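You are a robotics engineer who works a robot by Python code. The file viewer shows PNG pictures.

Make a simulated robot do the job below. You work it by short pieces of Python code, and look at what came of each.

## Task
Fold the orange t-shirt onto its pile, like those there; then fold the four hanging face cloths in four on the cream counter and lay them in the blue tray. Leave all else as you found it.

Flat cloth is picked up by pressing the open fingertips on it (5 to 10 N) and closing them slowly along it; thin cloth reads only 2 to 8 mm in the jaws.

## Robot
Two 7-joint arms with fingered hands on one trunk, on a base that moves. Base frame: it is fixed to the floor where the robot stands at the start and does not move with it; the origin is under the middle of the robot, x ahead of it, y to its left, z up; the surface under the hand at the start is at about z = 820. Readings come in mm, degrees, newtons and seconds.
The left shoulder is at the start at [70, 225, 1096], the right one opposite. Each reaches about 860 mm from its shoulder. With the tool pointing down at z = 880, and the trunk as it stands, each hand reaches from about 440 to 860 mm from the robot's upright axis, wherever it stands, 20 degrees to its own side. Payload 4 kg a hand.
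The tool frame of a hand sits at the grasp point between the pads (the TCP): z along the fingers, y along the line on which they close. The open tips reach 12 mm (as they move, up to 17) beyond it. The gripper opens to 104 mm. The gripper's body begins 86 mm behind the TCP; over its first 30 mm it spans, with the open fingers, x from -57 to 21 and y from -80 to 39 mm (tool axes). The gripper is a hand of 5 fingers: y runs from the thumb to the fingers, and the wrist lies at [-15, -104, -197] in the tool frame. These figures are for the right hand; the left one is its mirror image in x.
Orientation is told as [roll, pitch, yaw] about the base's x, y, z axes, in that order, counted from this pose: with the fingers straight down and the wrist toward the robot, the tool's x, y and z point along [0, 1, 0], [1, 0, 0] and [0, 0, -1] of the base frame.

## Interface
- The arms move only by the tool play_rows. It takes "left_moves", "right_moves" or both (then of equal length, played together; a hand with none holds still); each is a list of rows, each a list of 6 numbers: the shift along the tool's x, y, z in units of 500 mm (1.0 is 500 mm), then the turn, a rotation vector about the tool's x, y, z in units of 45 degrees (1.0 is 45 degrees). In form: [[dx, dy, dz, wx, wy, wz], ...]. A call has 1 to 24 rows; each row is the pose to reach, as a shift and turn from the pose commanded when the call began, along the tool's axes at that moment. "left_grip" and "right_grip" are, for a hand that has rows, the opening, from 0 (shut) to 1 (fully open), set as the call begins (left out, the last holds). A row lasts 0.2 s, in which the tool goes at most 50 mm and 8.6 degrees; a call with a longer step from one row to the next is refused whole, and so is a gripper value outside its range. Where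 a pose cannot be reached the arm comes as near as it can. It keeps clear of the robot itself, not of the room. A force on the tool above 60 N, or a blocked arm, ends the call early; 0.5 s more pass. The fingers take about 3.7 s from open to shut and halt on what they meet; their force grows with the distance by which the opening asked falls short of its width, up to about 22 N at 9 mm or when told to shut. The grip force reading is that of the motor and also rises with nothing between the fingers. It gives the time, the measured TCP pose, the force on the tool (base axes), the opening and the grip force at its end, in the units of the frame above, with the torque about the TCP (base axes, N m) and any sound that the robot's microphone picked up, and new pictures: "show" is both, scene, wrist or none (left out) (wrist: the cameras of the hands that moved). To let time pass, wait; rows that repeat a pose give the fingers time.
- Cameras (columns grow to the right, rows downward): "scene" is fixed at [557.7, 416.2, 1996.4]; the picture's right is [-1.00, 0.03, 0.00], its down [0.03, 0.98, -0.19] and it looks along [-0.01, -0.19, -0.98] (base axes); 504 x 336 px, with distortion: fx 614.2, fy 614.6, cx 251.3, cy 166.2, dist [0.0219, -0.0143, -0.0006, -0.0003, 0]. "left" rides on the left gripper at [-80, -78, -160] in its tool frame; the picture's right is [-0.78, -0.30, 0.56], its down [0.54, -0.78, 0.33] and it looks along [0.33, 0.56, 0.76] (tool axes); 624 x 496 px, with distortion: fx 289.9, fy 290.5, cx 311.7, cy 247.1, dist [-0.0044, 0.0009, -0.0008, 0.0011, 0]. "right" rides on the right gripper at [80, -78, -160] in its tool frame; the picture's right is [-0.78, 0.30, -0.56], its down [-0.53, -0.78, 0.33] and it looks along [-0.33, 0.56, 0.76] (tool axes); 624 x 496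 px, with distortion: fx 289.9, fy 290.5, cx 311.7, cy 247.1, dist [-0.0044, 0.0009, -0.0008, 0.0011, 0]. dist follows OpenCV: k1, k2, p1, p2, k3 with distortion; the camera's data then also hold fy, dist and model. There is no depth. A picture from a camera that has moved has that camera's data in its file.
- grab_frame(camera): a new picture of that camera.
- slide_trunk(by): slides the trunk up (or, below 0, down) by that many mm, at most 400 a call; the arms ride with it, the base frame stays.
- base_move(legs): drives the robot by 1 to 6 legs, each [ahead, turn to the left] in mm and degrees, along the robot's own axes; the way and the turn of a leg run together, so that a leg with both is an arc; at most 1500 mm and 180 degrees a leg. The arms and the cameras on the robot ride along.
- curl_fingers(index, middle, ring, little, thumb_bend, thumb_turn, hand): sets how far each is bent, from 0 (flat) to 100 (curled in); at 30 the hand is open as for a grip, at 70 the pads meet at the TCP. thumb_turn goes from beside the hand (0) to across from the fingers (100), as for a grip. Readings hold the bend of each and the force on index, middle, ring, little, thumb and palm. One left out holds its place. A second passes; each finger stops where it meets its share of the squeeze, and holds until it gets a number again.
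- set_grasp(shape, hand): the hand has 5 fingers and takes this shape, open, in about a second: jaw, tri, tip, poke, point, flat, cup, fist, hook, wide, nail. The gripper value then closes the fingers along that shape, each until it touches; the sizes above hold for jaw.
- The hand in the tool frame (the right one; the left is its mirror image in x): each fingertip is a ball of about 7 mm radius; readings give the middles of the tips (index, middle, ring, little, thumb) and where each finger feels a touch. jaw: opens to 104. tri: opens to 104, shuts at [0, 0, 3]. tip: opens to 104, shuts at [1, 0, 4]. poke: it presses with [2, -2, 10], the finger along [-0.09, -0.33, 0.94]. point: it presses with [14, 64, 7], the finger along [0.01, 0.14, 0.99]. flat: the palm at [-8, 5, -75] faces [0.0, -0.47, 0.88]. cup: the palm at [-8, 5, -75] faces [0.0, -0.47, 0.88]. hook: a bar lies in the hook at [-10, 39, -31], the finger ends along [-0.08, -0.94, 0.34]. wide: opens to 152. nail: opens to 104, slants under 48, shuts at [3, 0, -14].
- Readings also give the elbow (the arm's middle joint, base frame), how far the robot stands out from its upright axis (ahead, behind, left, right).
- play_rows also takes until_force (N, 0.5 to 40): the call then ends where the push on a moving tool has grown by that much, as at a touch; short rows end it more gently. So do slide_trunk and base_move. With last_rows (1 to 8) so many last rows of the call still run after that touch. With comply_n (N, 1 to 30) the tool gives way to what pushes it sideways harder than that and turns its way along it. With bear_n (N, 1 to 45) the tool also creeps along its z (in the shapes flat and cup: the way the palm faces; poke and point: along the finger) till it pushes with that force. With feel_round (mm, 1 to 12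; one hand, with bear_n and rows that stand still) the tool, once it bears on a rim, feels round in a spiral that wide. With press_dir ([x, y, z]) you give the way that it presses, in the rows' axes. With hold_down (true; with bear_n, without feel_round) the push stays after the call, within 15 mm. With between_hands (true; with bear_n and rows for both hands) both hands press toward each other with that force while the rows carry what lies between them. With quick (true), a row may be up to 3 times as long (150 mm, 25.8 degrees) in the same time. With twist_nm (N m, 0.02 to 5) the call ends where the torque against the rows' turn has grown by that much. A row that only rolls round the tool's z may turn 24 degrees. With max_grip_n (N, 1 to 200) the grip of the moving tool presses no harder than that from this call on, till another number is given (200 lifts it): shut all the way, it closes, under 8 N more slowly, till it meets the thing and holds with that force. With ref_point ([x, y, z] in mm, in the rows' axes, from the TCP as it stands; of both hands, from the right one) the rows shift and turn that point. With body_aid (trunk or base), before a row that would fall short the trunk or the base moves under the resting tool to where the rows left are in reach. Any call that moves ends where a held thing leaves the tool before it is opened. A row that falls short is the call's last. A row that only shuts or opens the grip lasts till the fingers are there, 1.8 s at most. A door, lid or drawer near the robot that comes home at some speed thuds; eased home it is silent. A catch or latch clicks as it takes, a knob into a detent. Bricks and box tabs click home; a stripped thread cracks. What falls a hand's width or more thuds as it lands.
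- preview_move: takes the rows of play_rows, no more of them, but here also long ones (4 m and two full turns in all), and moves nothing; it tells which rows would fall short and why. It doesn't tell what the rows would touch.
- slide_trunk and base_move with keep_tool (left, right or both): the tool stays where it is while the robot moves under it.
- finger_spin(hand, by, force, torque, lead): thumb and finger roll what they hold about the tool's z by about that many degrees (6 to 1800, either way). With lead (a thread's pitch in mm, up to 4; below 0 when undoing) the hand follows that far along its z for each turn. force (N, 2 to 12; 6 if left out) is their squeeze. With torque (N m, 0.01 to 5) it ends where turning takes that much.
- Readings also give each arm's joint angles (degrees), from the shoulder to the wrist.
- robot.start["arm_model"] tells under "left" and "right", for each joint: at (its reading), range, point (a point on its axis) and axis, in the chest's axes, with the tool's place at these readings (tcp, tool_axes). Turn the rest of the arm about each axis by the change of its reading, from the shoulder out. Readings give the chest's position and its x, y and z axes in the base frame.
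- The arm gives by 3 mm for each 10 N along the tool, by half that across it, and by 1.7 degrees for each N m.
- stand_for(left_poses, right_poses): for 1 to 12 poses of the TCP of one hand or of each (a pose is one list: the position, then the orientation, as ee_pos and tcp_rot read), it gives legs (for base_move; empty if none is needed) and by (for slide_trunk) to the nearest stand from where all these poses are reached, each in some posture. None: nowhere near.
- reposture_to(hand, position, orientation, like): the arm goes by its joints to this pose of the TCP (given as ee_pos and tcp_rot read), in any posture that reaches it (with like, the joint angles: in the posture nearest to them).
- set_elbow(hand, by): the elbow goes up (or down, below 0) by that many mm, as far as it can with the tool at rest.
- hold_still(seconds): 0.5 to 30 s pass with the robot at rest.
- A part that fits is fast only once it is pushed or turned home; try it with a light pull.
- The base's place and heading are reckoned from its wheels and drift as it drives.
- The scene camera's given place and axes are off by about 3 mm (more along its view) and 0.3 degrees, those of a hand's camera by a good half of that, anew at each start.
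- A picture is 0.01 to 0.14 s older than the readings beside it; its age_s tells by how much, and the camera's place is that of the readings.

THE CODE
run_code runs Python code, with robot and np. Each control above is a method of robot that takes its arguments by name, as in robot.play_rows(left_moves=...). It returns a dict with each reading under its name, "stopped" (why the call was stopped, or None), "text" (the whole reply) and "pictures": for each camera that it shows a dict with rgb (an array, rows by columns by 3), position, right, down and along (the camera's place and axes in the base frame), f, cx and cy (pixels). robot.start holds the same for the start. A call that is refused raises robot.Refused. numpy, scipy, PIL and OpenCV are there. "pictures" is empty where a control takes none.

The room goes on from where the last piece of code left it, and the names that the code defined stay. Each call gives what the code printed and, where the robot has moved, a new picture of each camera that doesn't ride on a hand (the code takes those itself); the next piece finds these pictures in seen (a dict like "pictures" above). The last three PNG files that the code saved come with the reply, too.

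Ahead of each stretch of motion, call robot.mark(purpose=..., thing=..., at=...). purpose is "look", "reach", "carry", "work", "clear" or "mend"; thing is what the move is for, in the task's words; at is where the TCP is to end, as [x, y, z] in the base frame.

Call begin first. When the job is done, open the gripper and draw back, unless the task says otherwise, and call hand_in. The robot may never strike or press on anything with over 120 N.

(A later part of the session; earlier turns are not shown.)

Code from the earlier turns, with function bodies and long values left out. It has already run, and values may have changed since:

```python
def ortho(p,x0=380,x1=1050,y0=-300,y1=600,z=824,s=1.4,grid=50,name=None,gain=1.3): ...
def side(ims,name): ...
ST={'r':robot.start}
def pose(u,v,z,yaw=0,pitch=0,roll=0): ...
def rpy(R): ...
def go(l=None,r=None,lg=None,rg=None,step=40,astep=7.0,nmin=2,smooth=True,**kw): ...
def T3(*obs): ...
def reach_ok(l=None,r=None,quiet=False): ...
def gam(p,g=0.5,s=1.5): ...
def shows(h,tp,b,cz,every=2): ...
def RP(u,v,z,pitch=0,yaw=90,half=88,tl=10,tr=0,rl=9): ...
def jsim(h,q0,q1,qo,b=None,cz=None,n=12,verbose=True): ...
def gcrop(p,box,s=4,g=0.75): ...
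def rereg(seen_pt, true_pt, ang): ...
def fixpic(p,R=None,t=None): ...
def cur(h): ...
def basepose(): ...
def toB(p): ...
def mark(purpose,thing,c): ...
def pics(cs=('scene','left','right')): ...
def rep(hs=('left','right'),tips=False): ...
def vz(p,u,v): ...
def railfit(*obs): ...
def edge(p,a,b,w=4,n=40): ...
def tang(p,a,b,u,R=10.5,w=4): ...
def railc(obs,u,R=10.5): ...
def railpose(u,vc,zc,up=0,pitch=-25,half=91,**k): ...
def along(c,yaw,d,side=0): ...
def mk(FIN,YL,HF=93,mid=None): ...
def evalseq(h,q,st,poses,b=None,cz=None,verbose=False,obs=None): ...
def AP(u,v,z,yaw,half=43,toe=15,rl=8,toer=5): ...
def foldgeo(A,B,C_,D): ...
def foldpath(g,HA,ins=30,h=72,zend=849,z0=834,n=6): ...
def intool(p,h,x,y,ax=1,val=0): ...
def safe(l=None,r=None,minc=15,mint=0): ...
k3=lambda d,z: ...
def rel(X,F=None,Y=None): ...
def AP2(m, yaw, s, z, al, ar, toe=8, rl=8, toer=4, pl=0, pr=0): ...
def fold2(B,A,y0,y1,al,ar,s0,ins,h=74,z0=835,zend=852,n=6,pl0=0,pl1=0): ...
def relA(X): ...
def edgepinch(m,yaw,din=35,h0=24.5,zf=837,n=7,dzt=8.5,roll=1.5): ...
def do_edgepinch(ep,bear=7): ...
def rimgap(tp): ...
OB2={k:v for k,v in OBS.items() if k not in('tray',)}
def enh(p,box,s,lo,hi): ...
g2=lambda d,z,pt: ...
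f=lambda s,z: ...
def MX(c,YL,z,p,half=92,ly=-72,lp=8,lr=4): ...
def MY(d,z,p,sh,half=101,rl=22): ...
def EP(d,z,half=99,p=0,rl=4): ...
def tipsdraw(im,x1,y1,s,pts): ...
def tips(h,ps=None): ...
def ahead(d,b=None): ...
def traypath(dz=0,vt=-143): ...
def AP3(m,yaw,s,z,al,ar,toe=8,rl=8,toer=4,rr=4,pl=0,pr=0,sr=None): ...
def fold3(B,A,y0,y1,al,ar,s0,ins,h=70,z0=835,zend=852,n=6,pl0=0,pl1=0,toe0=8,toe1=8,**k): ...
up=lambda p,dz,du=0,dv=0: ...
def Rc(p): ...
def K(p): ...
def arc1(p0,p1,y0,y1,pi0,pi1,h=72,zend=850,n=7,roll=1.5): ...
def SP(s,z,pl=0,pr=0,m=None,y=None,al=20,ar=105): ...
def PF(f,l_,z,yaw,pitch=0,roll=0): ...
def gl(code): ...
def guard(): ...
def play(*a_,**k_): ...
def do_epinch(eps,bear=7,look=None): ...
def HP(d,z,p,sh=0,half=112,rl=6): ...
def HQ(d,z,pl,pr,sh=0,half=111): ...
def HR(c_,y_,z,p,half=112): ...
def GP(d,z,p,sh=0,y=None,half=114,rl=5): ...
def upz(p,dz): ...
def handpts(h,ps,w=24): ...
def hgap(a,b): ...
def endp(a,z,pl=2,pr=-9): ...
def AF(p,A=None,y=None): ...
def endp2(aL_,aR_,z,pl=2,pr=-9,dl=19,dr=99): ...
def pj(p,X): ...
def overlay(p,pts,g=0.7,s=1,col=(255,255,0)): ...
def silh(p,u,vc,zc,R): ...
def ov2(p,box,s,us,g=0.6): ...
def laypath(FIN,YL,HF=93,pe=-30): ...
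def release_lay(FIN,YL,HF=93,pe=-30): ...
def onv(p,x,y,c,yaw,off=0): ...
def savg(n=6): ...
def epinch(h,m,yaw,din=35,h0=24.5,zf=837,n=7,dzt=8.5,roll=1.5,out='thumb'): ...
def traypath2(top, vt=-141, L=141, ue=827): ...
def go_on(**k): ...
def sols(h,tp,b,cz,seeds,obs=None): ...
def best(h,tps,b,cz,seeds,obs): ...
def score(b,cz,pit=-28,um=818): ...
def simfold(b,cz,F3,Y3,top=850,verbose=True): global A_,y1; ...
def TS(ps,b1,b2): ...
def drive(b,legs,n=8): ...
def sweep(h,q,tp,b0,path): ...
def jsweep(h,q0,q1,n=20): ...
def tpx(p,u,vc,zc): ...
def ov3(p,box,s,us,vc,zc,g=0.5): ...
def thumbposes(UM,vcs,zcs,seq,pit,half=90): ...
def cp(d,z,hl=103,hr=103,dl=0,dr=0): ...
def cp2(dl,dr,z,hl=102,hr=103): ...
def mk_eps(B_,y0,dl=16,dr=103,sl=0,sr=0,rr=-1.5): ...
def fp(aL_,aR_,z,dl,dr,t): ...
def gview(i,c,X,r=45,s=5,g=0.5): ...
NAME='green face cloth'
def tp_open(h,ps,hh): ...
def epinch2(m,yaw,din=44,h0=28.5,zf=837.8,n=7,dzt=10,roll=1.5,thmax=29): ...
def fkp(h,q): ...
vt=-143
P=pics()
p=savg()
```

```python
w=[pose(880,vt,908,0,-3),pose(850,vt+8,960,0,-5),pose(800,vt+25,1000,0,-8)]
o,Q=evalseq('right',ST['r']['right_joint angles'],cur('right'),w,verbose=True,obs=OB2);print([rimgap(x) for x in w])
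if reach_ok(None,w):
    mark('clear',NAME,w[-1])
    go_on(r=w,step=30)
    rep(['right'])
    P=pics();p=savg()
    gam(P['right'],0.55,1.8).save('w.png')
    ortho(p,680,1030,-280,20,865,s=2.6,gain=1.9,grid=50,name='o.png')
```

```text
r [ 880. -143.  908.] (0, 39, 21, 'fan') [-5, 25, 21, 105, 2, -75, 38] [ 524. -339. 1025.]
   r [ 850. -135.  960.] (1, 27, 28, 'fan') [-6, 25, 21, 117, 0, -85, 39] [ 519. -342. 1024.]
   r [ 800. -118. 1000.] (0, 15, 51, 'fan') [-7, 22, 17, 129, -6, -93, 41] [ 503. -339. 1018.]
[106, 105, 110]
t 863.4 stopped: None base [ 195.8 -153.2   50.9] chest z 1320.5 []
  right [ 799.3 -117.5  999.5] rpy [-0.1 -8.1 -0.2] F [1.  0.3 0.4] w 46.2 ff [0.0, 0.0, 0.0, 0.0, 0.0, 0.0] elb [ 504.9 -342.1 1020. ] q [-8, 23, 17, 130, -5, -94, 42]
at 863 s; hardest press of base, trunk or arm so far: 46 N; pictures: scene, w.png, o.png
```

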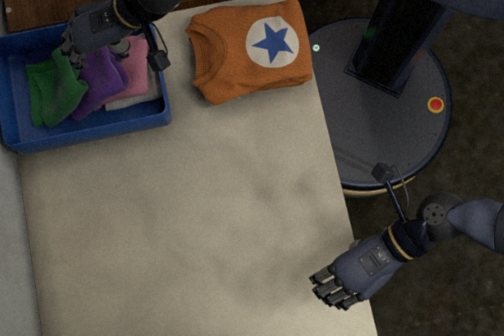

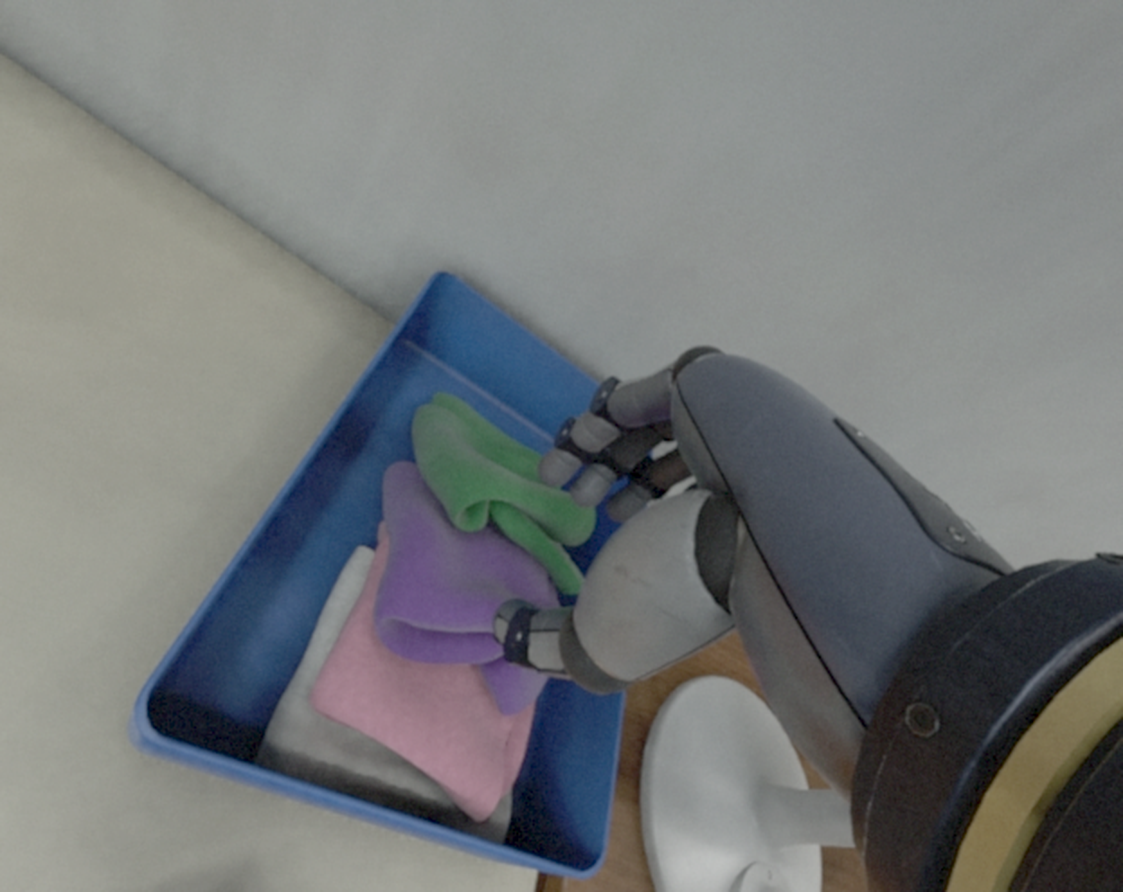

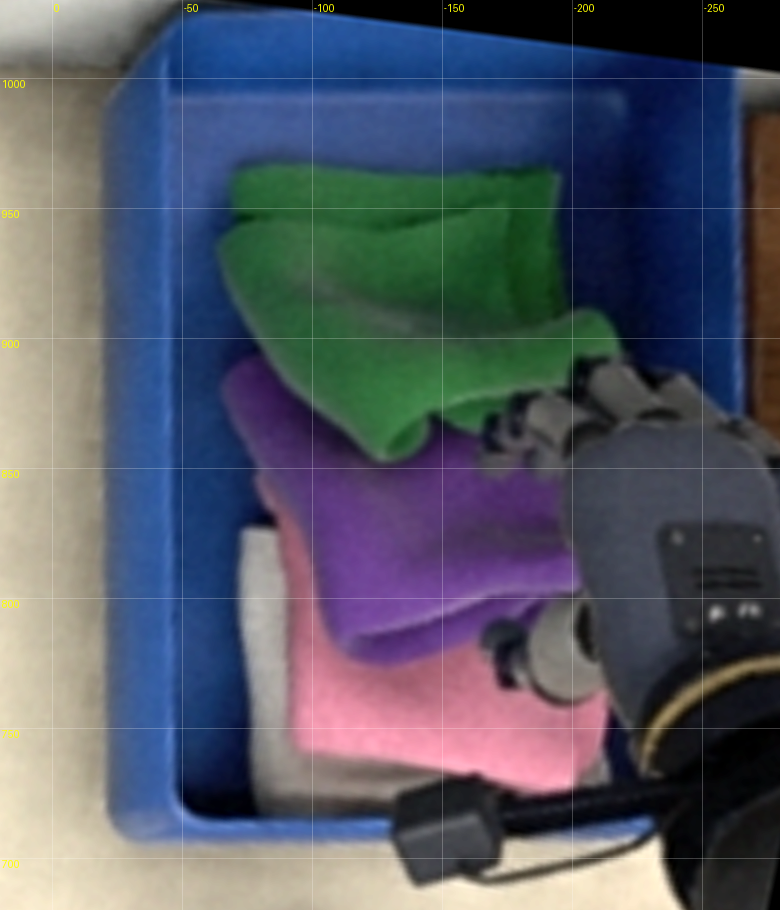

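```python
pr_=P['right']
gcrop(pr_,(190,200,350,420),5.5,0.5).save('z2.png')
gcrop(p,(15,25,175,140),8,0.55).save('z.png')
```

```text
at 863 s; hardest press of base, trunk or arm so far: 46 N; pictures: z2.png, z.png
```

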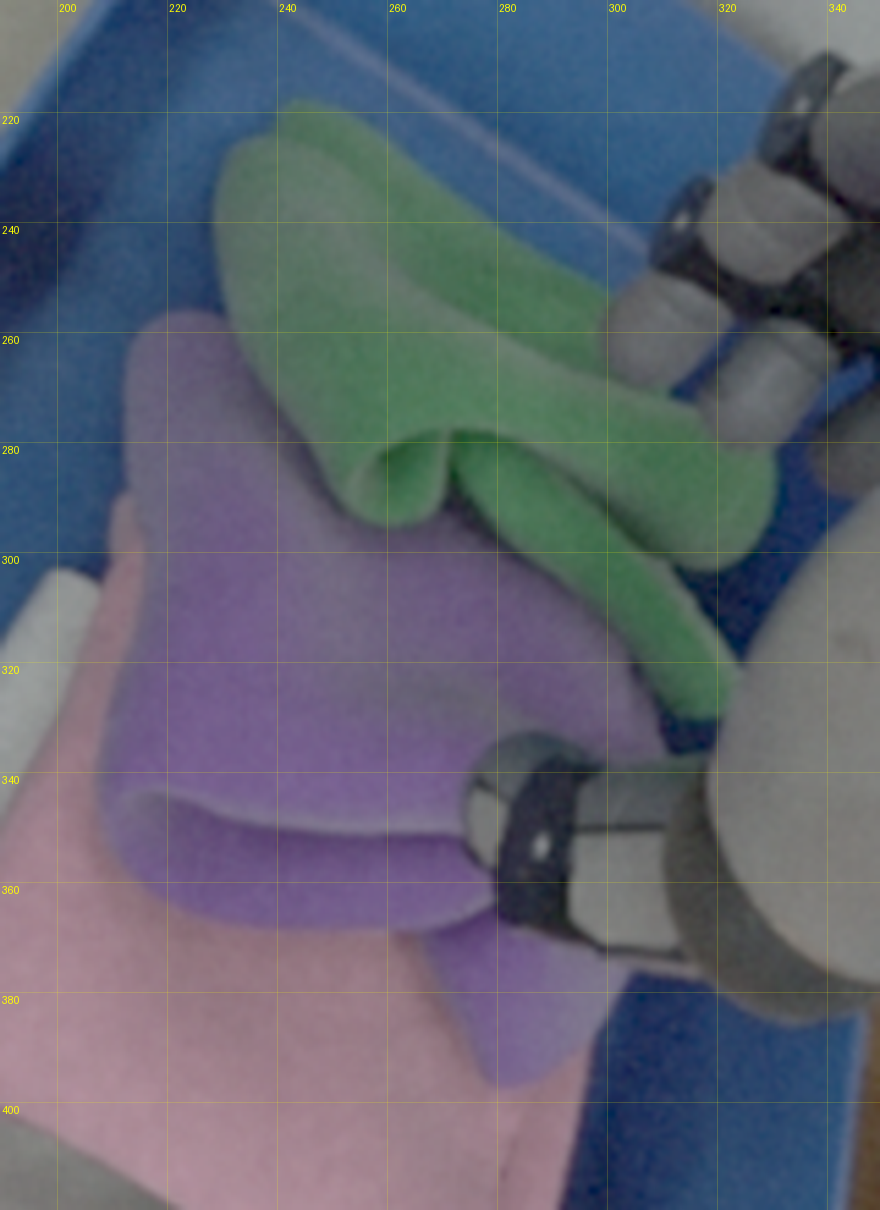

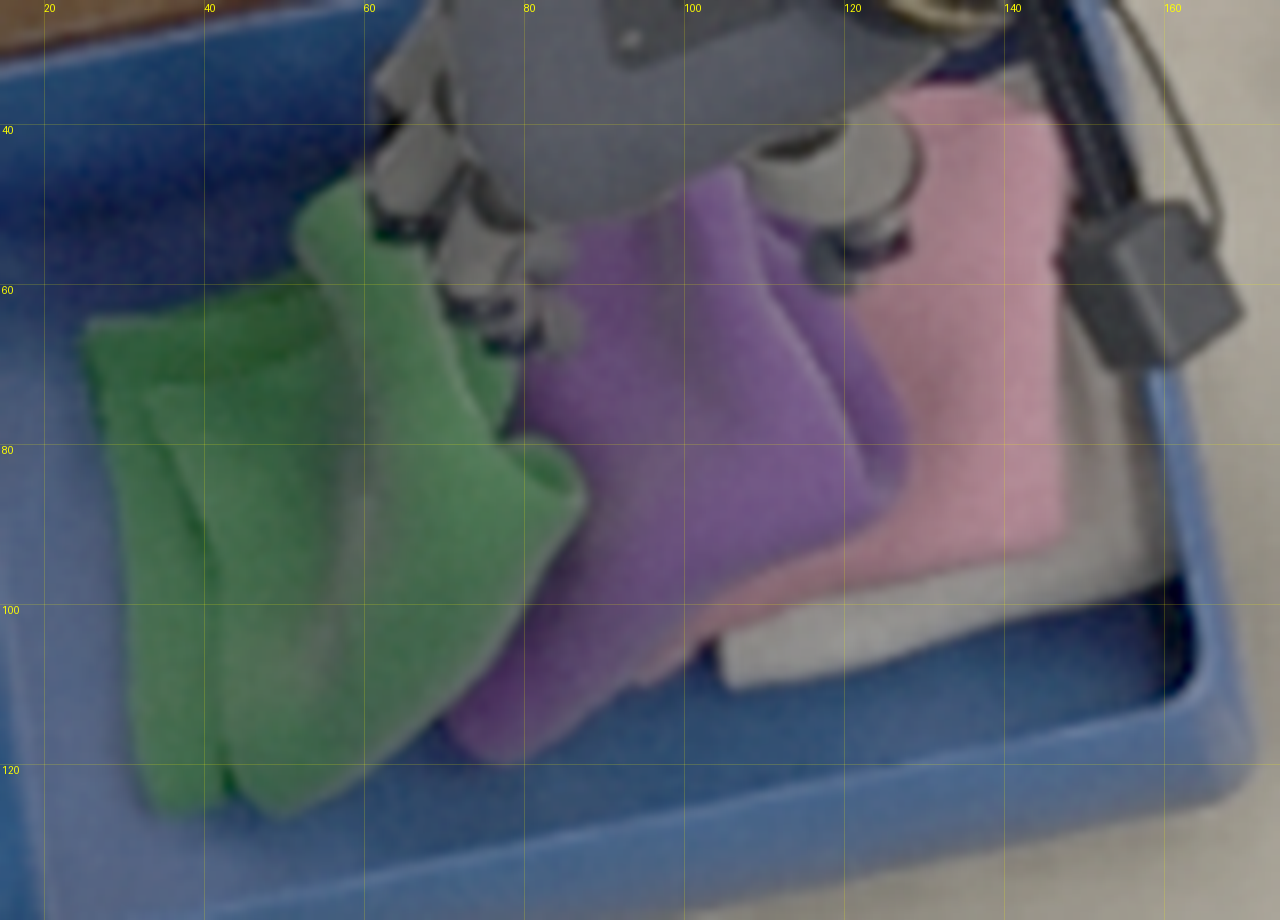

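```python
for nm,a,b in (('g loop top',(255,283),(85,86)),('g upper edge at notch',(271,278),(76.5,80)),('g upper right tip',(327,297),(58,47)),('g far left',(242,219),(34,125)),('g top layer far left',(234,226),(48,126)),
  ('p far left',(216,258),(76,120)),('p near left',(211,346),(123,87)),('p near left lower',(228,366),(127.5,82)),('pink near left',(174,388),(147,92)),('beige far left',(199,303),(106,110)),('beige near left',(141,424),(162,96))):
    print(nm,T3((pr_,*a),(p,*b)))
```

```text
g loop top (array([ 847.9, -110.2,  909. ]), [1.9, 1.9])
g upper edge at notch (array([ 861.1, -123.6,  911. ]), [2.3, 2.3])
g upper right tip (array([ 889.4, -203.5,  894.9]), [0.9, 0.9])
g far left (array([971.5, -79.6, 836.3]), [2.5, 2.5])
g top layer far left (array([943.7, -71.4, 846.2]), [0.1, 0.1])
p far left (array([889. , -71.9, 845.9]), [0.3, 0.3])
p near left (array([780.8, -98.5, 898.9]), [1.4, 1.4])
p near left lower (array([ 777., -122.,  872.]), [4.2, 4.2])
pink near left (array([743.1, -87.8, 882.1]), [1.9, 1.9])
beige far left (array([828.3, -78.3, 851.9]), [0.2, 0.2])
beige near left (array([718.2, -83.8, 851.7]), [0.7, 0.7])
at 863 s; hardest press of base, trunk or arm so far: 46 N; pictures: none, as the robot has not moved
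```

```python
p0=robot.start['pictures']['scene']
a=ortho(p0,380,1030,-300,20,916,s=1.6,gain=1.7,grid=50);b=ortho(p,380,1030,-300,20,916,s=1.6,gain=1.7,grid=50)
side([a,b],'o2.png')
```

```text
at 863 s; hardest press of base, trunk or arm so far: 46 N; pictures: o2.png
```

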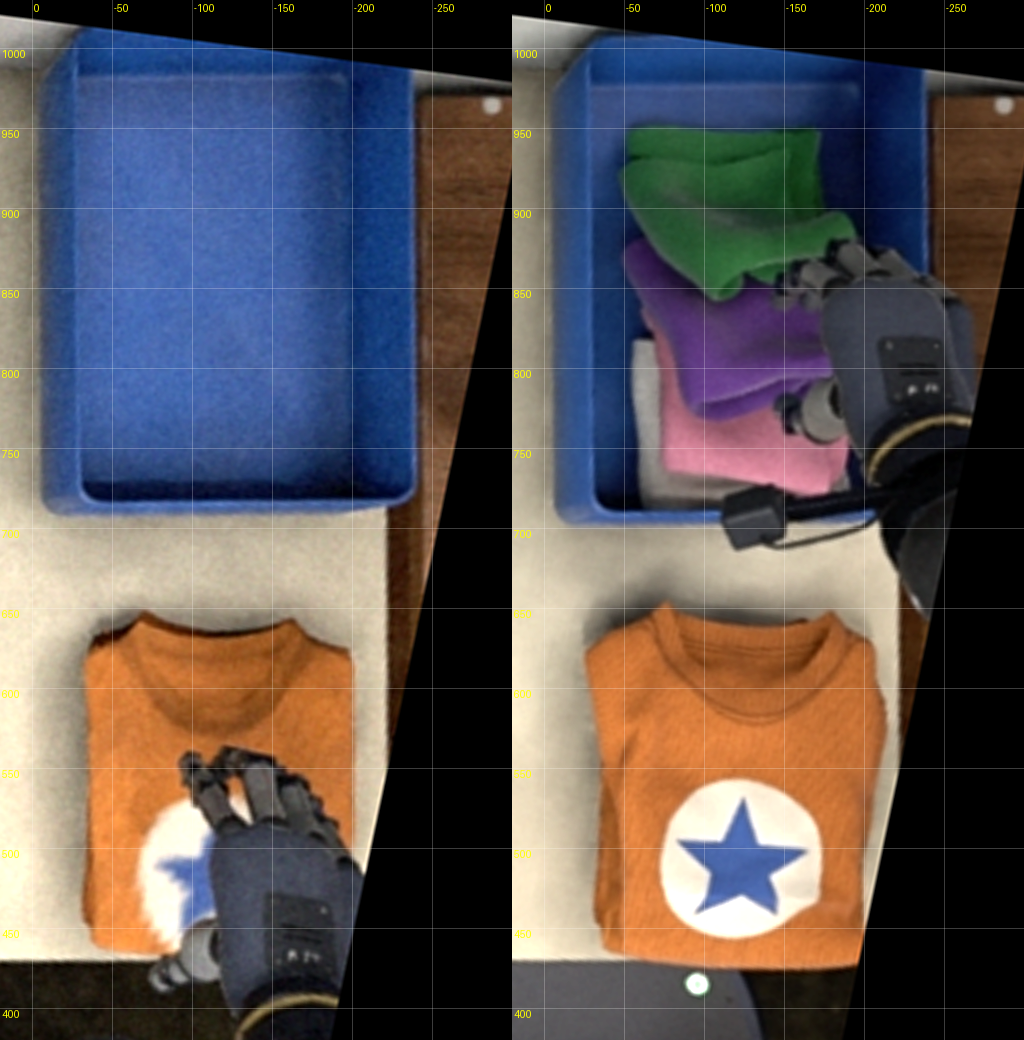

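```python
def pp(F,T,v,yaw=0,roll=0):
    # pose from finger-tip centre F=(u,z) and thumb-tip centre T=(u,z)
    F=np.array(F,float);T=np.array(T,float);d=F-T;th=np.arctan2(d[1],d[0]);c=(F+T)/2+3.5*np.array([-np.sin(th),np.cos(th)])
    return pose(c[0],v,c[1],yaw,-np.degrees(th),roll)
vg=-143
hv=upz(pp((898,884),(835,887),vg),30)
w=[pose(845,-135,965,0,-3),hv]
o,Q=evalseq('right',ST['r']['right_joint angles'],cur('right'),w,verbose=True,obs=OB2)
if reach_ok(None,w):
    mark('mend',NAME,pp((898,884),(835,887),vg))
    go(r=w,rg=0.47,step=32)
    rep(['right'],tips=True)
    P=pics();p=savg();pr_=P['right']
    gcrop(pr_,(170,160,400,440),4,0.5).save('z2.png')
    gcrop(p,(15,25,175,140),7,0.55).save('z.png')
```

```text
r [ 845. -135.  965.] (0, 18, 36, 'fan') [-6, 26, 21, 117, 3, -88, 39] [ 526. -344. 1026.]
   r [ 867. -143.  919.] (0, 29, 15, 'fan') [-4, 27, 22, 106, 7, -83, 37] [ 536. -339. 1029.]
t 864.8 stopped: None base [ 195.8 -153.2   50.9] chest z 1320.5 []
  right [ 867.8 -143.4  919. ] rpy [-0.2  2.9  0.3] F [0.4 1.6 1. ] w 48.6 ff [0.0, 0.0, 0.1, 0.0, 0.1, 0.1] elb [ 535.1 -335.6 1028. ] q [-4, 27, 22, 106, 7, -83, 36]
    tips [[898.7, -137.4, 913.5], [899.8, -154.6, 912.8], [899.5, -170.7, 917.8], [903.4, -184.7, 929.3], [834.6, -143.9, 917.8]]
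at 865 s; hardest press of base, trunk or arm so far: 46 N; pictures: scene, z2.png, z.png
```

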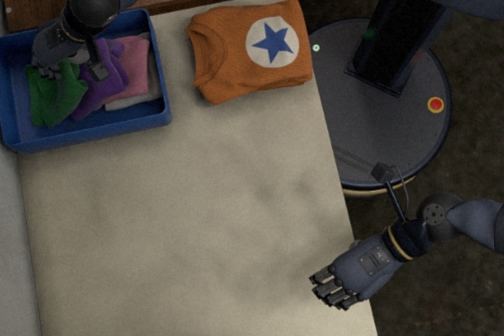

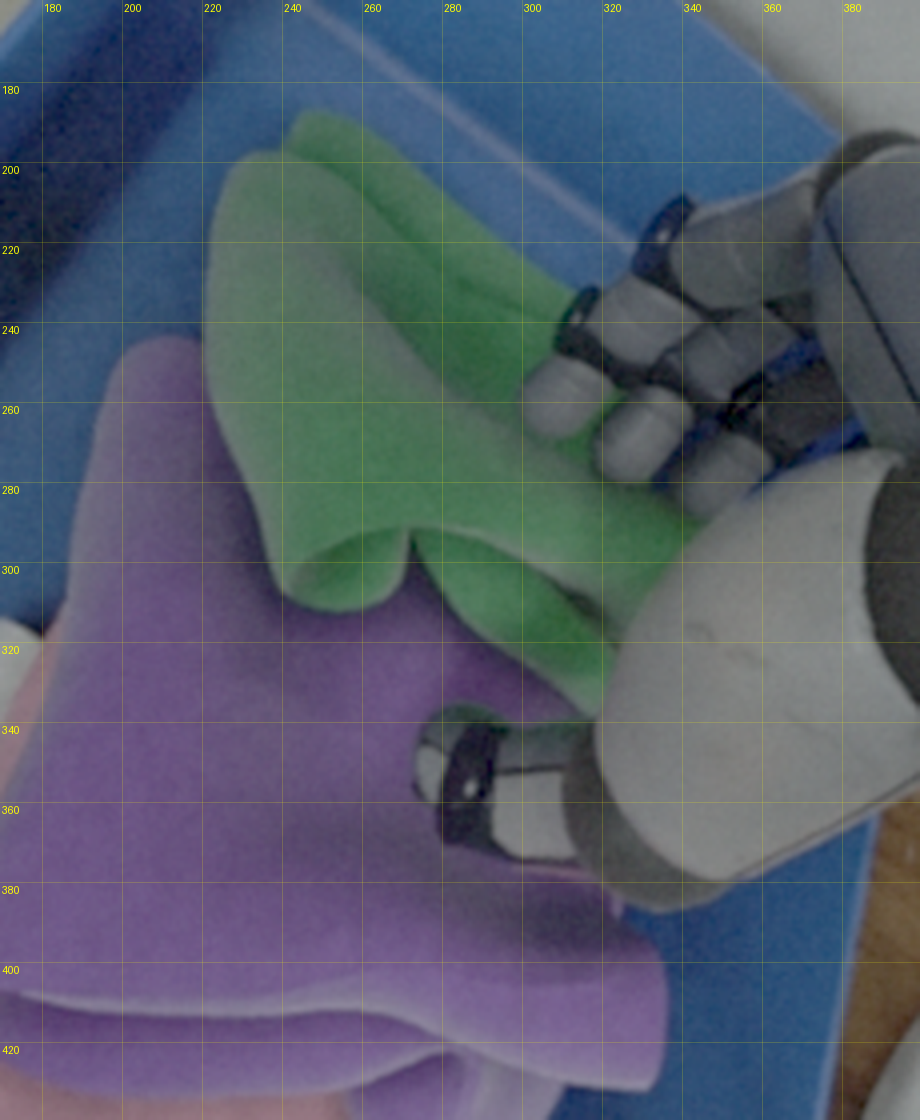

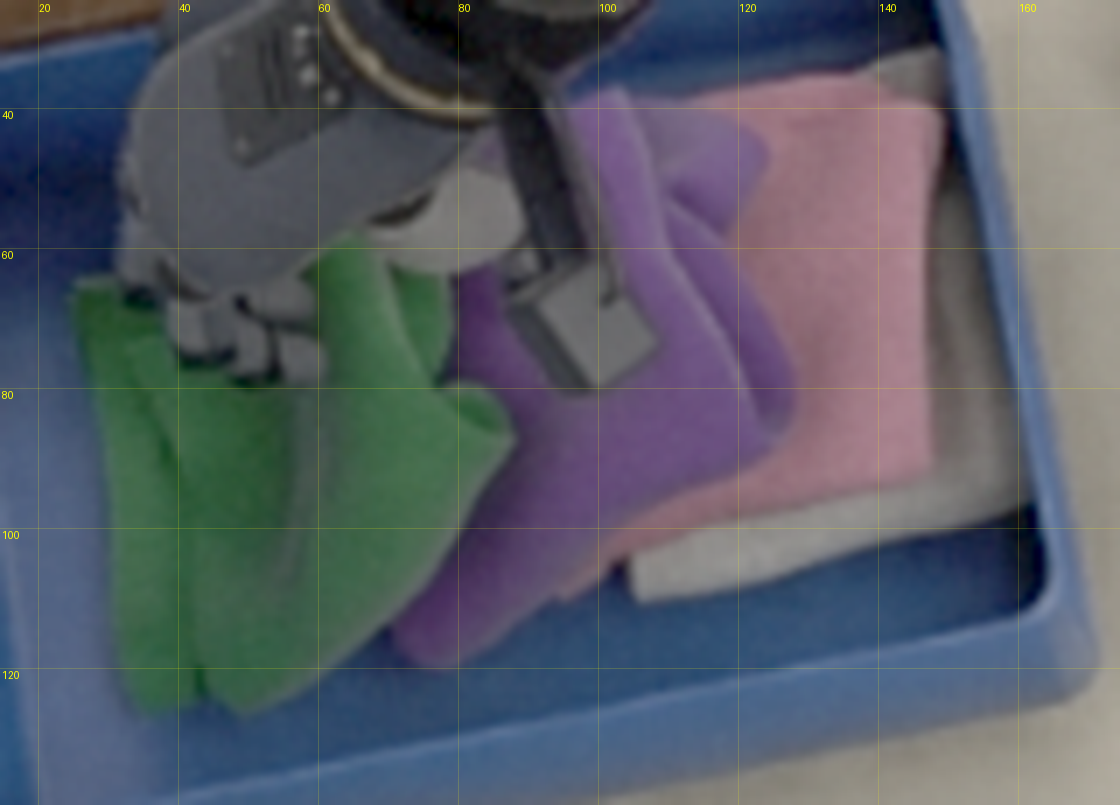

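```python
def curve3(pa,ca,pb,cb):
    cb=np.array(cb,float);t=np.linspace(0,len(cb)-1,80);cbb=np.c_[np.interp(t,range(len(cb)),cb[:,0]),np.interp(t,range(len(cb)),cb[:,1])]
    for a in ca:
        r=[T3((pa,*a),(pb,*b)) for b in cbb];i=int(np.argmin([x[1][0] for x in r]));print(a,np.round(cbb[i]),r[i])
print('lower');curve3(p,[(77.5,77),(79,72),(79.3,67),(79,63)],pr_,[(272,293),(280,307),(290,317),(305,328),(318,338)])
print('upper');curve3(p,[(76,79),(72.5,73),(70,66),(68,60)],pr_,[(262,292),(272,291),(288,293),(302,300),(315,309),(324,320)])
print('loop');curve3(p,[(88,86),(86,81),(82,79.5)],pr_,[(240,307),(248,312),(258,313),(267,309),(271,298)])
print('purple upper near');curve3(p,[(121,82),(116,72),(110,62),(108,52),(104,38)],pr_,[(172,407),(200,411),(230,413),(262,412),(282,419),(300,427),(332,432)])
print('purple lower near');curve3(p,[(127.5,82),(126,74),(121,64),(114,55)],pr_,[(170,425),(195,433),(225,434),(255,431),(272,423),(282,421)])
```

```text
lower
(77.5, 77) [279. 306.] (array([ 860.8, -135.2,  901.8]), [0.0, 0.0])
(79, 72) [289. 316.] (array([ 854.2, -139.5,  913.2]), [0.0, 0.0])
(79.3, 67) [300. 325.] (array([ 850.7, -146.3,  919.9]), [0.0, 0.0])
(79, 63) [309. 331.] (array([ 850.6, -155. ,  917.4]), [0.0, 0.0])
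upper
(76, 79) [279. 292.] (array([ 857.9, -120.4,  930.5]), [0.1, 0.1])
(72.5, 73) [297. 298.] (array([ 864.1, -136.2,  922.6]), [0.0, 0.0])
(70, 66) [312. 307.] (array([ 869.7, -156.3,  908.6]), [0.1, 0.1])
(68, 60) [321. 317.] (array([ 877.1, -179.6,  884.1]), [0.0, 0.0])
loop
(88, 86) [240. 307.] (array([ 839.5, -103.9,  928. ]), [0.3, 0.3])
(86, 81) [256. 313.] (array([ 841.3, -113.9,  927.8]), [0.0, 0.0])
(82, 79.5) [267. 309.] (array([ 850.6, -123.3,  915.1]), [0.0, 0.0])
purple upper near
(121, 82) [189. 409.] (array([ 785.7, -115.4,  884.9]), [0.0, 0.0])
(116, 72) [225. 413.] (array([ 790.8, -134.6,  890.4]), [0.2, 0.2])
(110, 62) [261. 412.] (array([ 798.4, -156.2,  891.4]), [0.1, 0.1])
(108, 52) [287. 421.] (array([ 799.5, -178.7,  886.8]), [0.2, 0.2])
(104, 38) [322. 430.] (array([ 802.4, -208. ,  887.7]), [0.1, 0.1])
purple lower near
(127.5, 82) [178. 428.] (array([ 774.9, -116.8,  875.1]), [0.1, 0.1])
(126, 74) [205. 433.] (array([ 776. , -135.9,  867.9]), [0.1, 0.1])
(121, 64) [239. 433.] (array([ 782.6, -159.3,  864.4]), [0.1, 0.1])
(114, 55) [270. 424.] (array([ 793.9, -183.5,  856.4]), [0.2, 0.2])
at 865 s; hardest press of base, trunk or arm so far: 46 N; pictures: none, as the robot has not moved
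```

```python
F_=(897,885)
Ts=[(834,889),(842,885),(850,882),(857,879),(864,877.5),(870,876.5),(876,876),(881,876.5),(882,877),(882,877)]
eg=[];thp=None
for T_ in Ts:
    x=pp(F_,T_,vg,0,1.0);eg.append(x)
print([(np.round(x[0][[0,2]],1).tolist(),round(rpy(x[1])[1],1)) for x in eg])
go(r=eg[0],step=14)
rep(['right'],tips=True)
play({'right':eg[1:]},rg=0.0)
rep(['right'],tips=True)
c0=cur('right')[0]
go(r=pose(c0[0]+4,vg,c0[2]+32,0,-32,1),step=14)
rep(['right'],tips=True)
P=pics();p=savg();pr_=P['right']
gcrop(pr_,(150,170,400,470),3.6,0.5).save('z2.png')
gcrop(p,(15,25,175,140),7,0.55).save('z.png')
```

```text
[([865.7, 890.5], np.float64(3.6)), ([869.5, 888.5], np.float64(0.0)), ([873.3, 887.0], np.float64(-3.7)), ([876.5, 885.5], np.float64(-8.5)), ([879.7, 884.7], np.float64(-12.8)), ([882.4, 884.1], np.float64(-17.5)), ([885.1, 883.7], np.float64(-23.2)), ([887.4, 883.8], np.float64(-28.0)), ([887.9, 884.1], np.float64(-28.1)), ([887.9, 884.1], np.float64(-28.1))]
t 866.1 stopped: None base [ 195.8 -153.1   50.9] chest z 1320.5 []
  right [ 865.3 -142.6  890.2] rpy [ 1.1  3.5 -0.1] F [0.9 1.  1.1] w 49.0 ff [0.0, 0.1, 0.1, 0.0, 0.0, 0.0] elb [ 524.2 -334.2 1024. ] q [-5, 25, 22, 103, 7, -78, 36]
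    tips [[896.2, -136.6, 884.5], [897.1, -153.8, 883.4], [896.8, -170.0, 888.0], [900.6, -184.4, 899.2], [832.1, -142.8, 889.3]]
t 868.5 stopped: None base [ 195.8 -153.1   50.9] chest z 1320.2 []
  right [ 887.6 -143.4  884.5] rpy [  1.2 -28.   -0.1] F [0.5 1.3 1.9] w 0.0 ff [0.0, 0.0, 0.1, 0.0, 0.1, 0.0] elb [ 442.1 -329.9 1004. ] q [-13, 12, 21, 103, -29, -43, 53]
    tips [[894.0, -136.8, 882.9], [893.0, -154.5, 880.0], [888.4, -171.7, 883.5], [883.7, -187.0, 894.5], [873.8, -143.4, 872.4]]
t 869.8 stopped: None base [ 195.8 -153.2   50.9] chest z 1320.1 []
  right [ 891.3 -142.5  916.3] rpy [  0.7 -32.3   0.2] F [-0.3  1.3  0.3] w 0.0 ff [0.1, 0.0, 0.0, 0.0, 0.0, 0.1] elb [ 437.2 -328.8 1003. ] q [-13, 12, 22, 107, -32, -43, 52]
    tips [[897.7, -135.7, 914.5], [897.7, -149.0, 912.9], [892.2, -170.5, 915.3], [887.1, -184.2, 926.6], [881.4, -141.6, 905.0]]
at 870 s; hardest press of base, trunk or arm so far: 46 N; pictures: scene, z2.png, z.png
```

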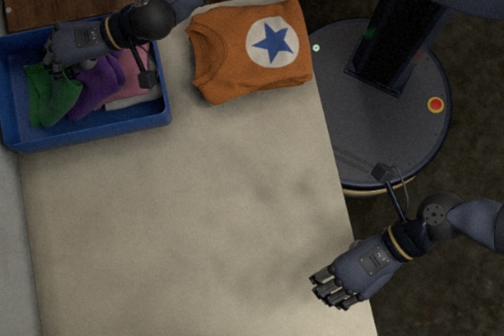

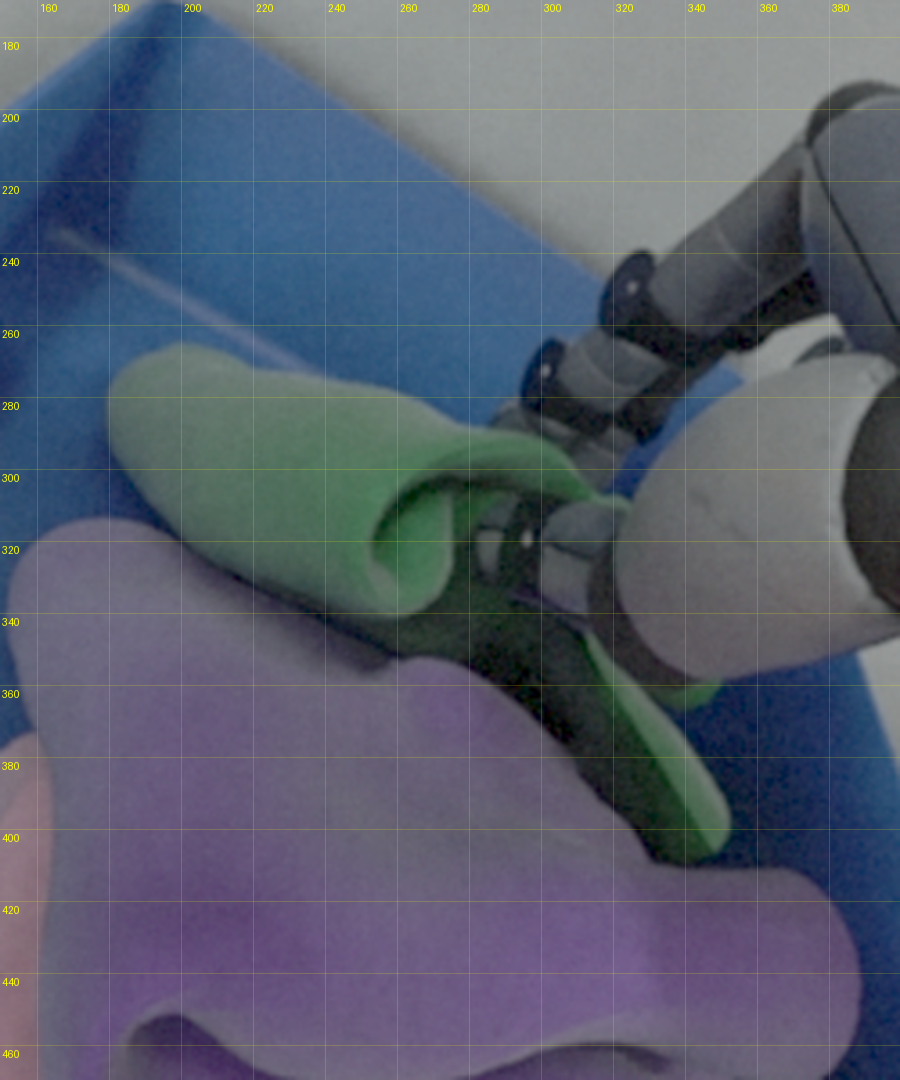

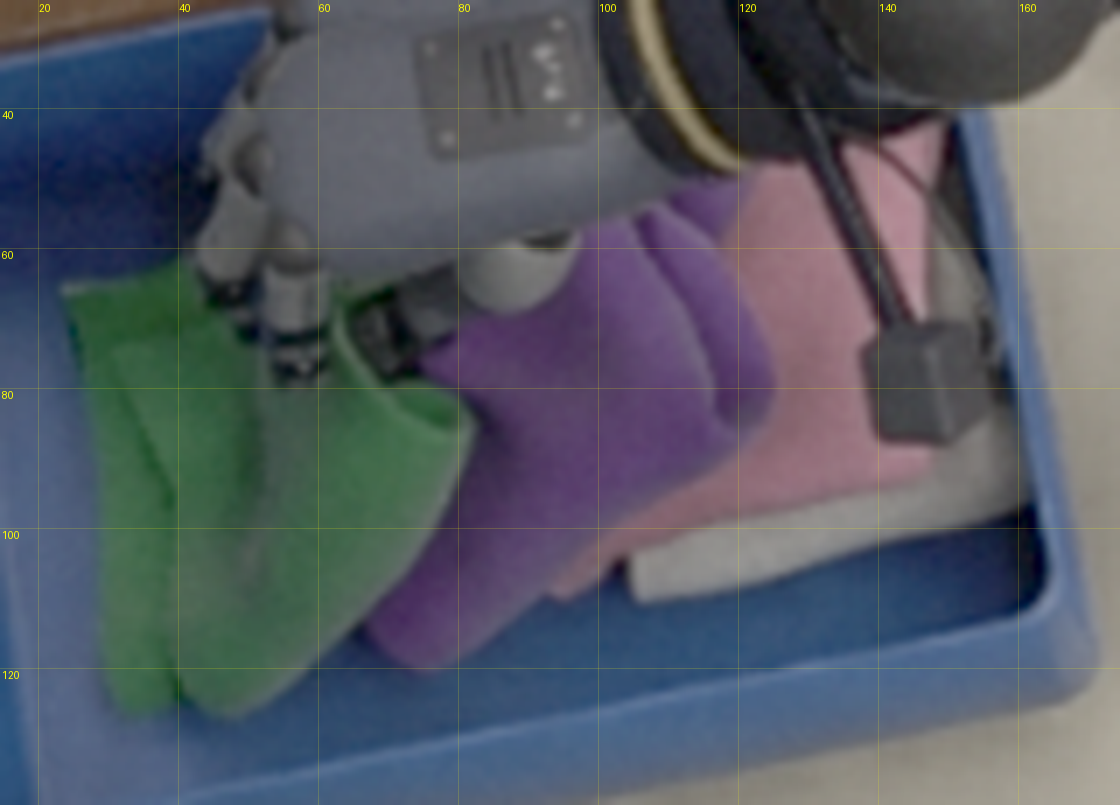

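```python
E_=(738,95);YE=30
w=[pose(902,vg,965,0,-36,1),pose(898,-138,1040,0,-38,1),pose(875,-75,1088,8,-38,1),pose(852,60,1080,22,-40,1),pose(*along(E_,YE,138),1010,YE,-42,1)]
lay=[pose(*along(E_,YE,d),z,YE,pt,1) for d,z,pt in ((120,964,-42),(92,938,-39),(56,903,-35),(22,866,-31),(0,844,-28))]
o,Q=evalseq('right',ST['r']['right_joint angles'],cur('right'),w+lay,verbose=True)
if reach_ok(None,w+lay):
    mark('mend',NAME,lay[-1])
    go(r=w,step=42)
    rep(['right'])
    P=pics();p=savg()
    side([gam(P['left'],0.7,1.3),gam(P['right'],0.6,1.3)],'w.png')
    ortho(p,680,1030,-280,20,865,s=2.6,gain=1.9,grid=50,name='o.png')
```

```text
r [ 902. -143.  965.] (0, 32, 44, 'torso') [-12, 14, 22, 112, -31, -46, 50] [ 450. -334. 1005.]
   r [ 898. -138. 1040.] (0, 23, 50, 'torso') [-10, 18, 23, 121, -25, -57, 44] [ 474. -338. 1010.]
   r [ 875.  -75. 1088.] (0, 17, 56, 'torso') [-5, 21, 16, 127, -20, -65, 38] [ 506. -322. 1013.]
   r [ 852.   60. 1080.] (0, 17, 53, 'torso') [6, 18, 1, 119, -23, -58, 37] [ 527. -265. 1010.]
   r [ 858.  164. 1010.] (0, 28, 39, 'torso') [13, 12, -6, 96, -32, -40, 44] [ 524. -210. 1009.]
   r [842. 155. 964.] (0, 31, 32, 'torso') [8, 8, -4, 93, -40, -33, 50] [ 493. -218. 1000.]
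   r [818. 141. 938.] (0, 31, 31, 'torso') [4, 8, -5, 96, -40, -34, 50] [ 475. -233.  995.]
   r [786. 123. 903.] (0, 29, 28, 'torso') [-1, 6, -5, 97, -40, -35, 50] [ 452. -250.  992.]
   r [757. 106. 866.] (0, 28, 25, 'torso') [-5, 5, -5, 97, -41, -35, 51] [ 430. -265.  991.]
   r [738.  95. 844.] (0, 27, 24, 'torso') [-7, 4, -6, 97, -40, -35, 51] [ 418. -273.  991.]
t 873.1 stopped: None base [ 195.8 -153.2   50.9] chest z 1321.1 []
  right [ 857.8  164.  1010.1] rpy [  1.2 -41.8  29.8] F [-1.4  0.2 -0.5] w 0.0 ff [0.1, 0.0, 0.0, 0.1, 0.0, 0.1] elb [ 523.7 -210.  1010. ] q [12, 12, -6, 97, -31, -40, 44]
at 874 s; hardest press of base, trunk or arm so far: 46 N; pictures: scene, w.png, o.png
```

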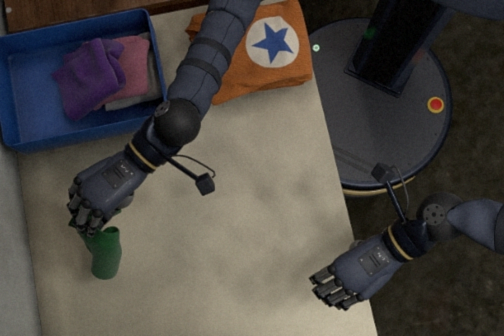

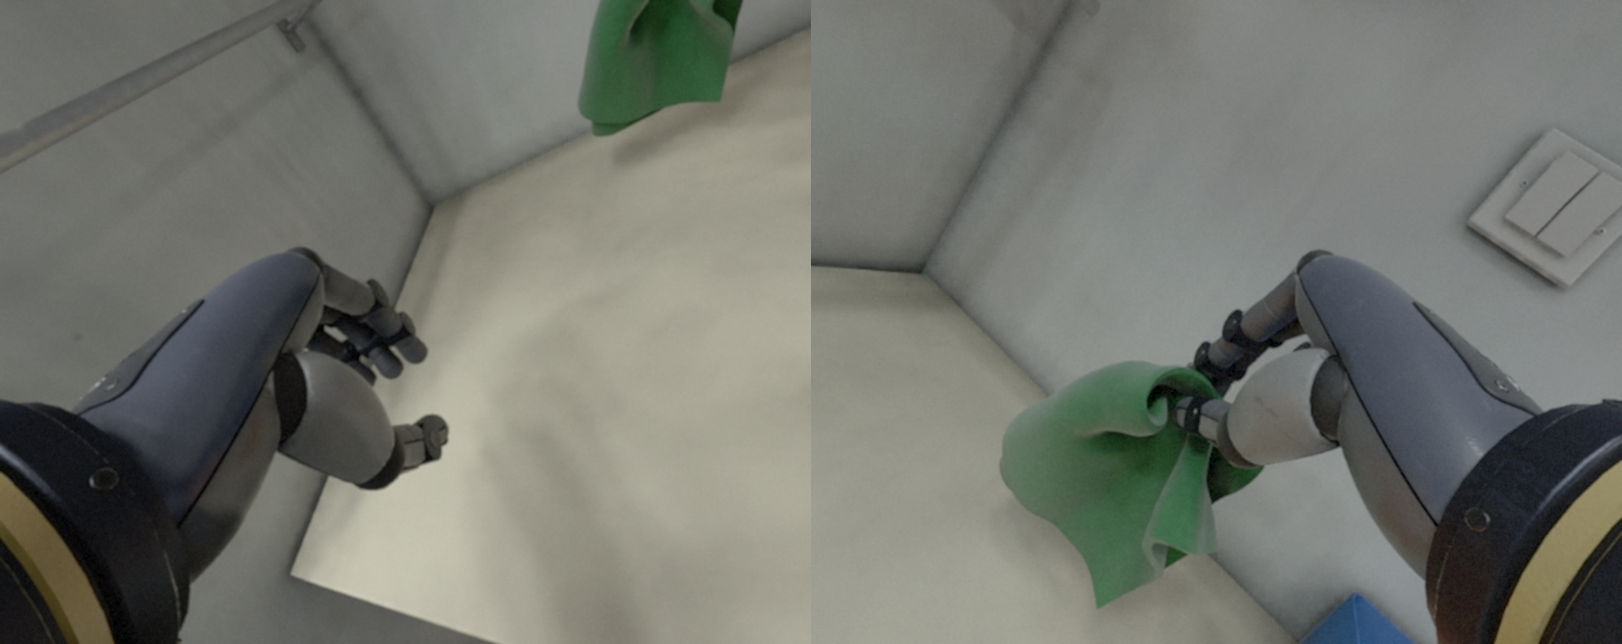

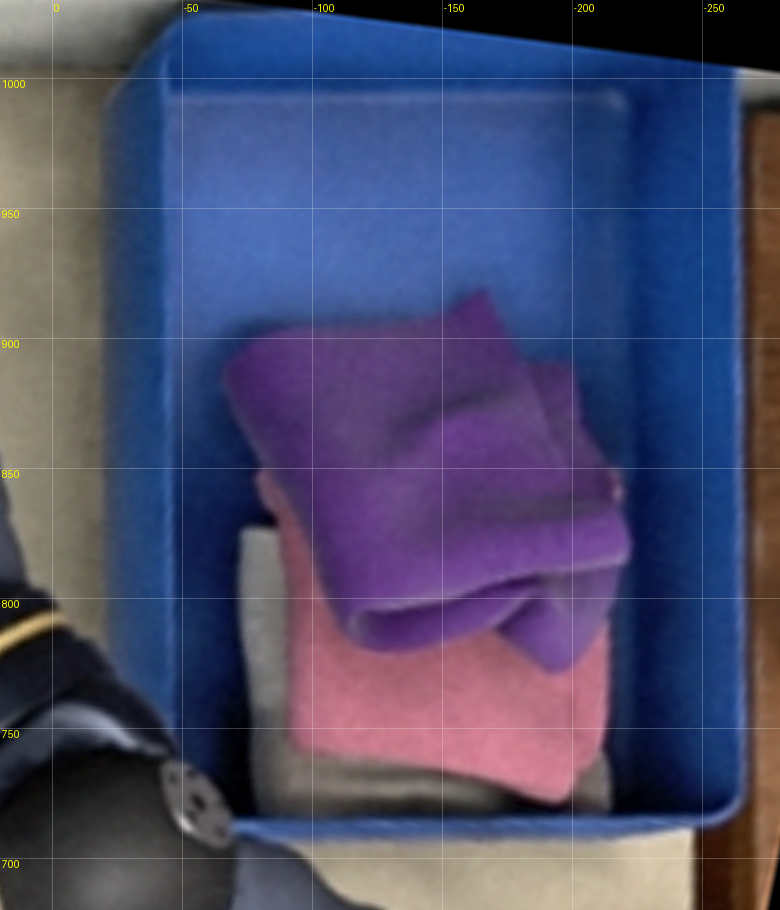

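```python
go(r=lay,step=26)
rep(['right'])
P=pics();p=savg()
side([gam(P['left'],0.7,1.3),gam(P['right'],0.6,1.3)],'w.png')
ortho(p,640,920,-20,260,840,s=3,gain=1.7,grid=50,name='o.png')
```

```text
t 876.2 stopped: None base [ 195.8 -153.1   50.9] chest z 1320.3 []
  right [738.9  94.8 846.2] rpy [  1.1 -28.1  29.8] F [1.6 1.9 4.2] w 0.0 ff [0.0, 0.0, 0.0, 0.0, 0.0, 0.1] elb [ 457.3 -294.4  997. ] q [-6, 13, -13, 98, -42, -41, 62]
at 876 s; hardest press of base, trunk or arm so far: 46 N; pictures: scene, w.png, o.png
```

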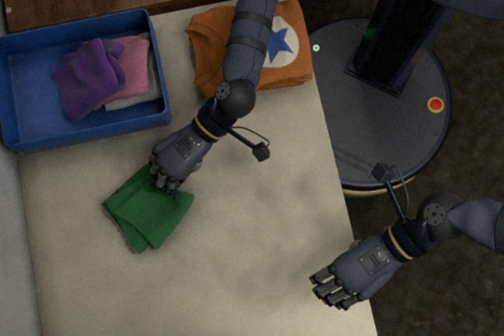

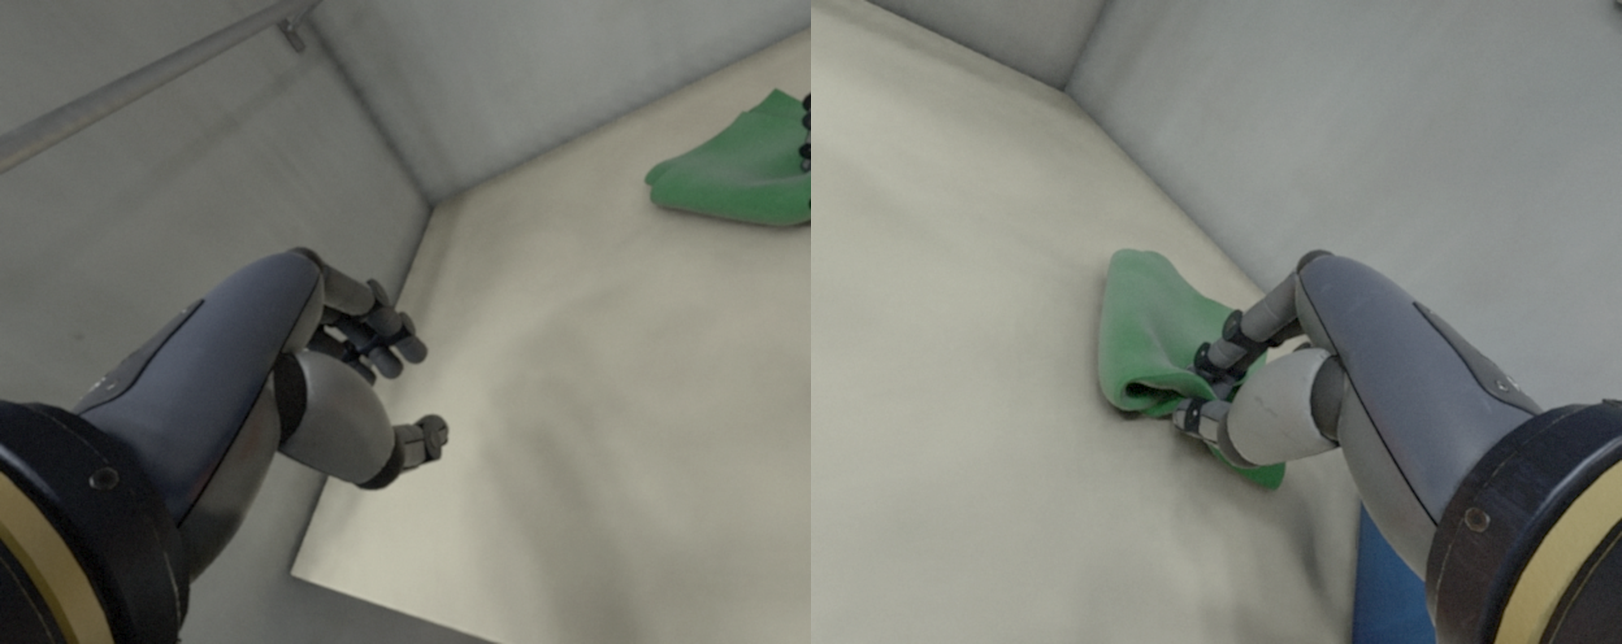

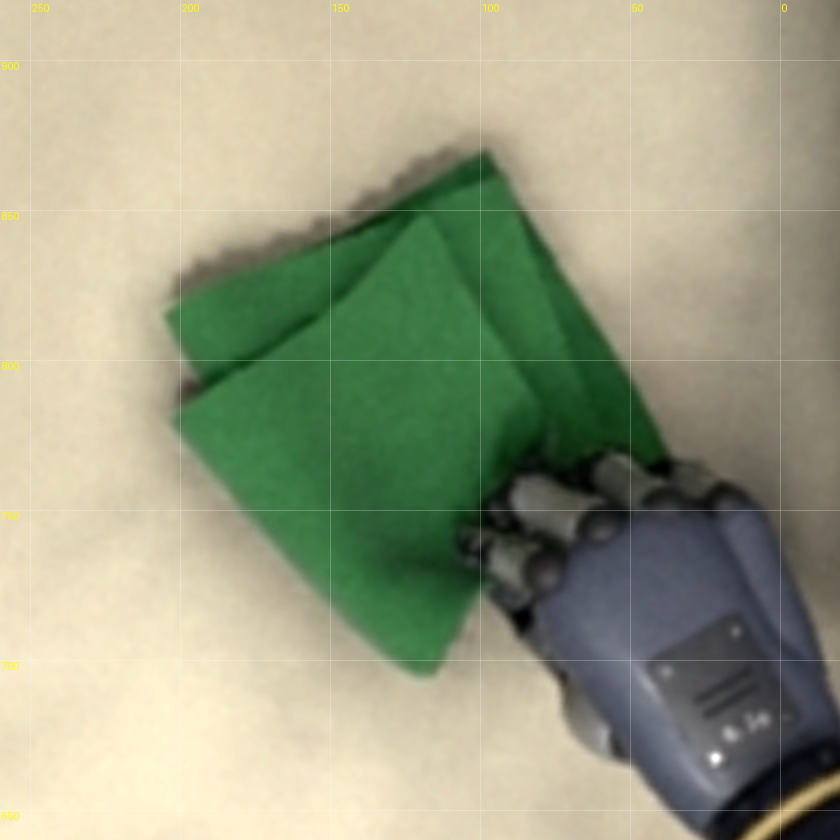

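```python
go(r=[pose(*along(E_,YE,-6),846,YE,-25,1),pose(*along(E_,YE,-18),849,YE,-19,1)],rg=0.41,nmin=7)
rep(['right'])
w=[pose(*along(E_,YE,-24),885,YE-2,-13,1),pose(725,55,945,20,-9,1)]
go_on(r=w,step=30)
rep(['right'])
P=pics();p=savg()
side([gam(P['left'],0.7,1.3),gam(P['right'],0.6,1.3)],'w.png')
ortho(p,640,920,-20,260,840,s=3,gain=1.7,grid=50,name='o.png')
```

```text
t 878.0 stopped: None base [ 195.8 -153.2   50.9] chest z 1320.2 []
  right [722.9  86.1 847.1] rpy [  0.9 -19.1  30.2] F [-0.2  2.2  1.2] w 43.2 ff [0.0, 0.0, 0.1, 0.0, 0.0, 0.1] elb [ 474.7 -299.3 1001. ] q [-6, 16, -15, 103, -27, -51, 52]
t 879.4 stopped: None base [ 195.8 -153.2   50.9] chest z 1320.8 []
  right [724.4  54.8 945.6] rpy [ 1.  -8.6 20.2] F [-0.6  1.6  0.8] w 43.2 ff [0.0, 0.0, 0.0, 0.0, 0.0, 0.0] elb [ 498.9 -274.1 1003. ] q [1, 16, -10, 120, -14, -83, 43]
at 879 s; hardest press of base, trunk or arm so far: 46 N; pictures: scene, w.png, o.png
```

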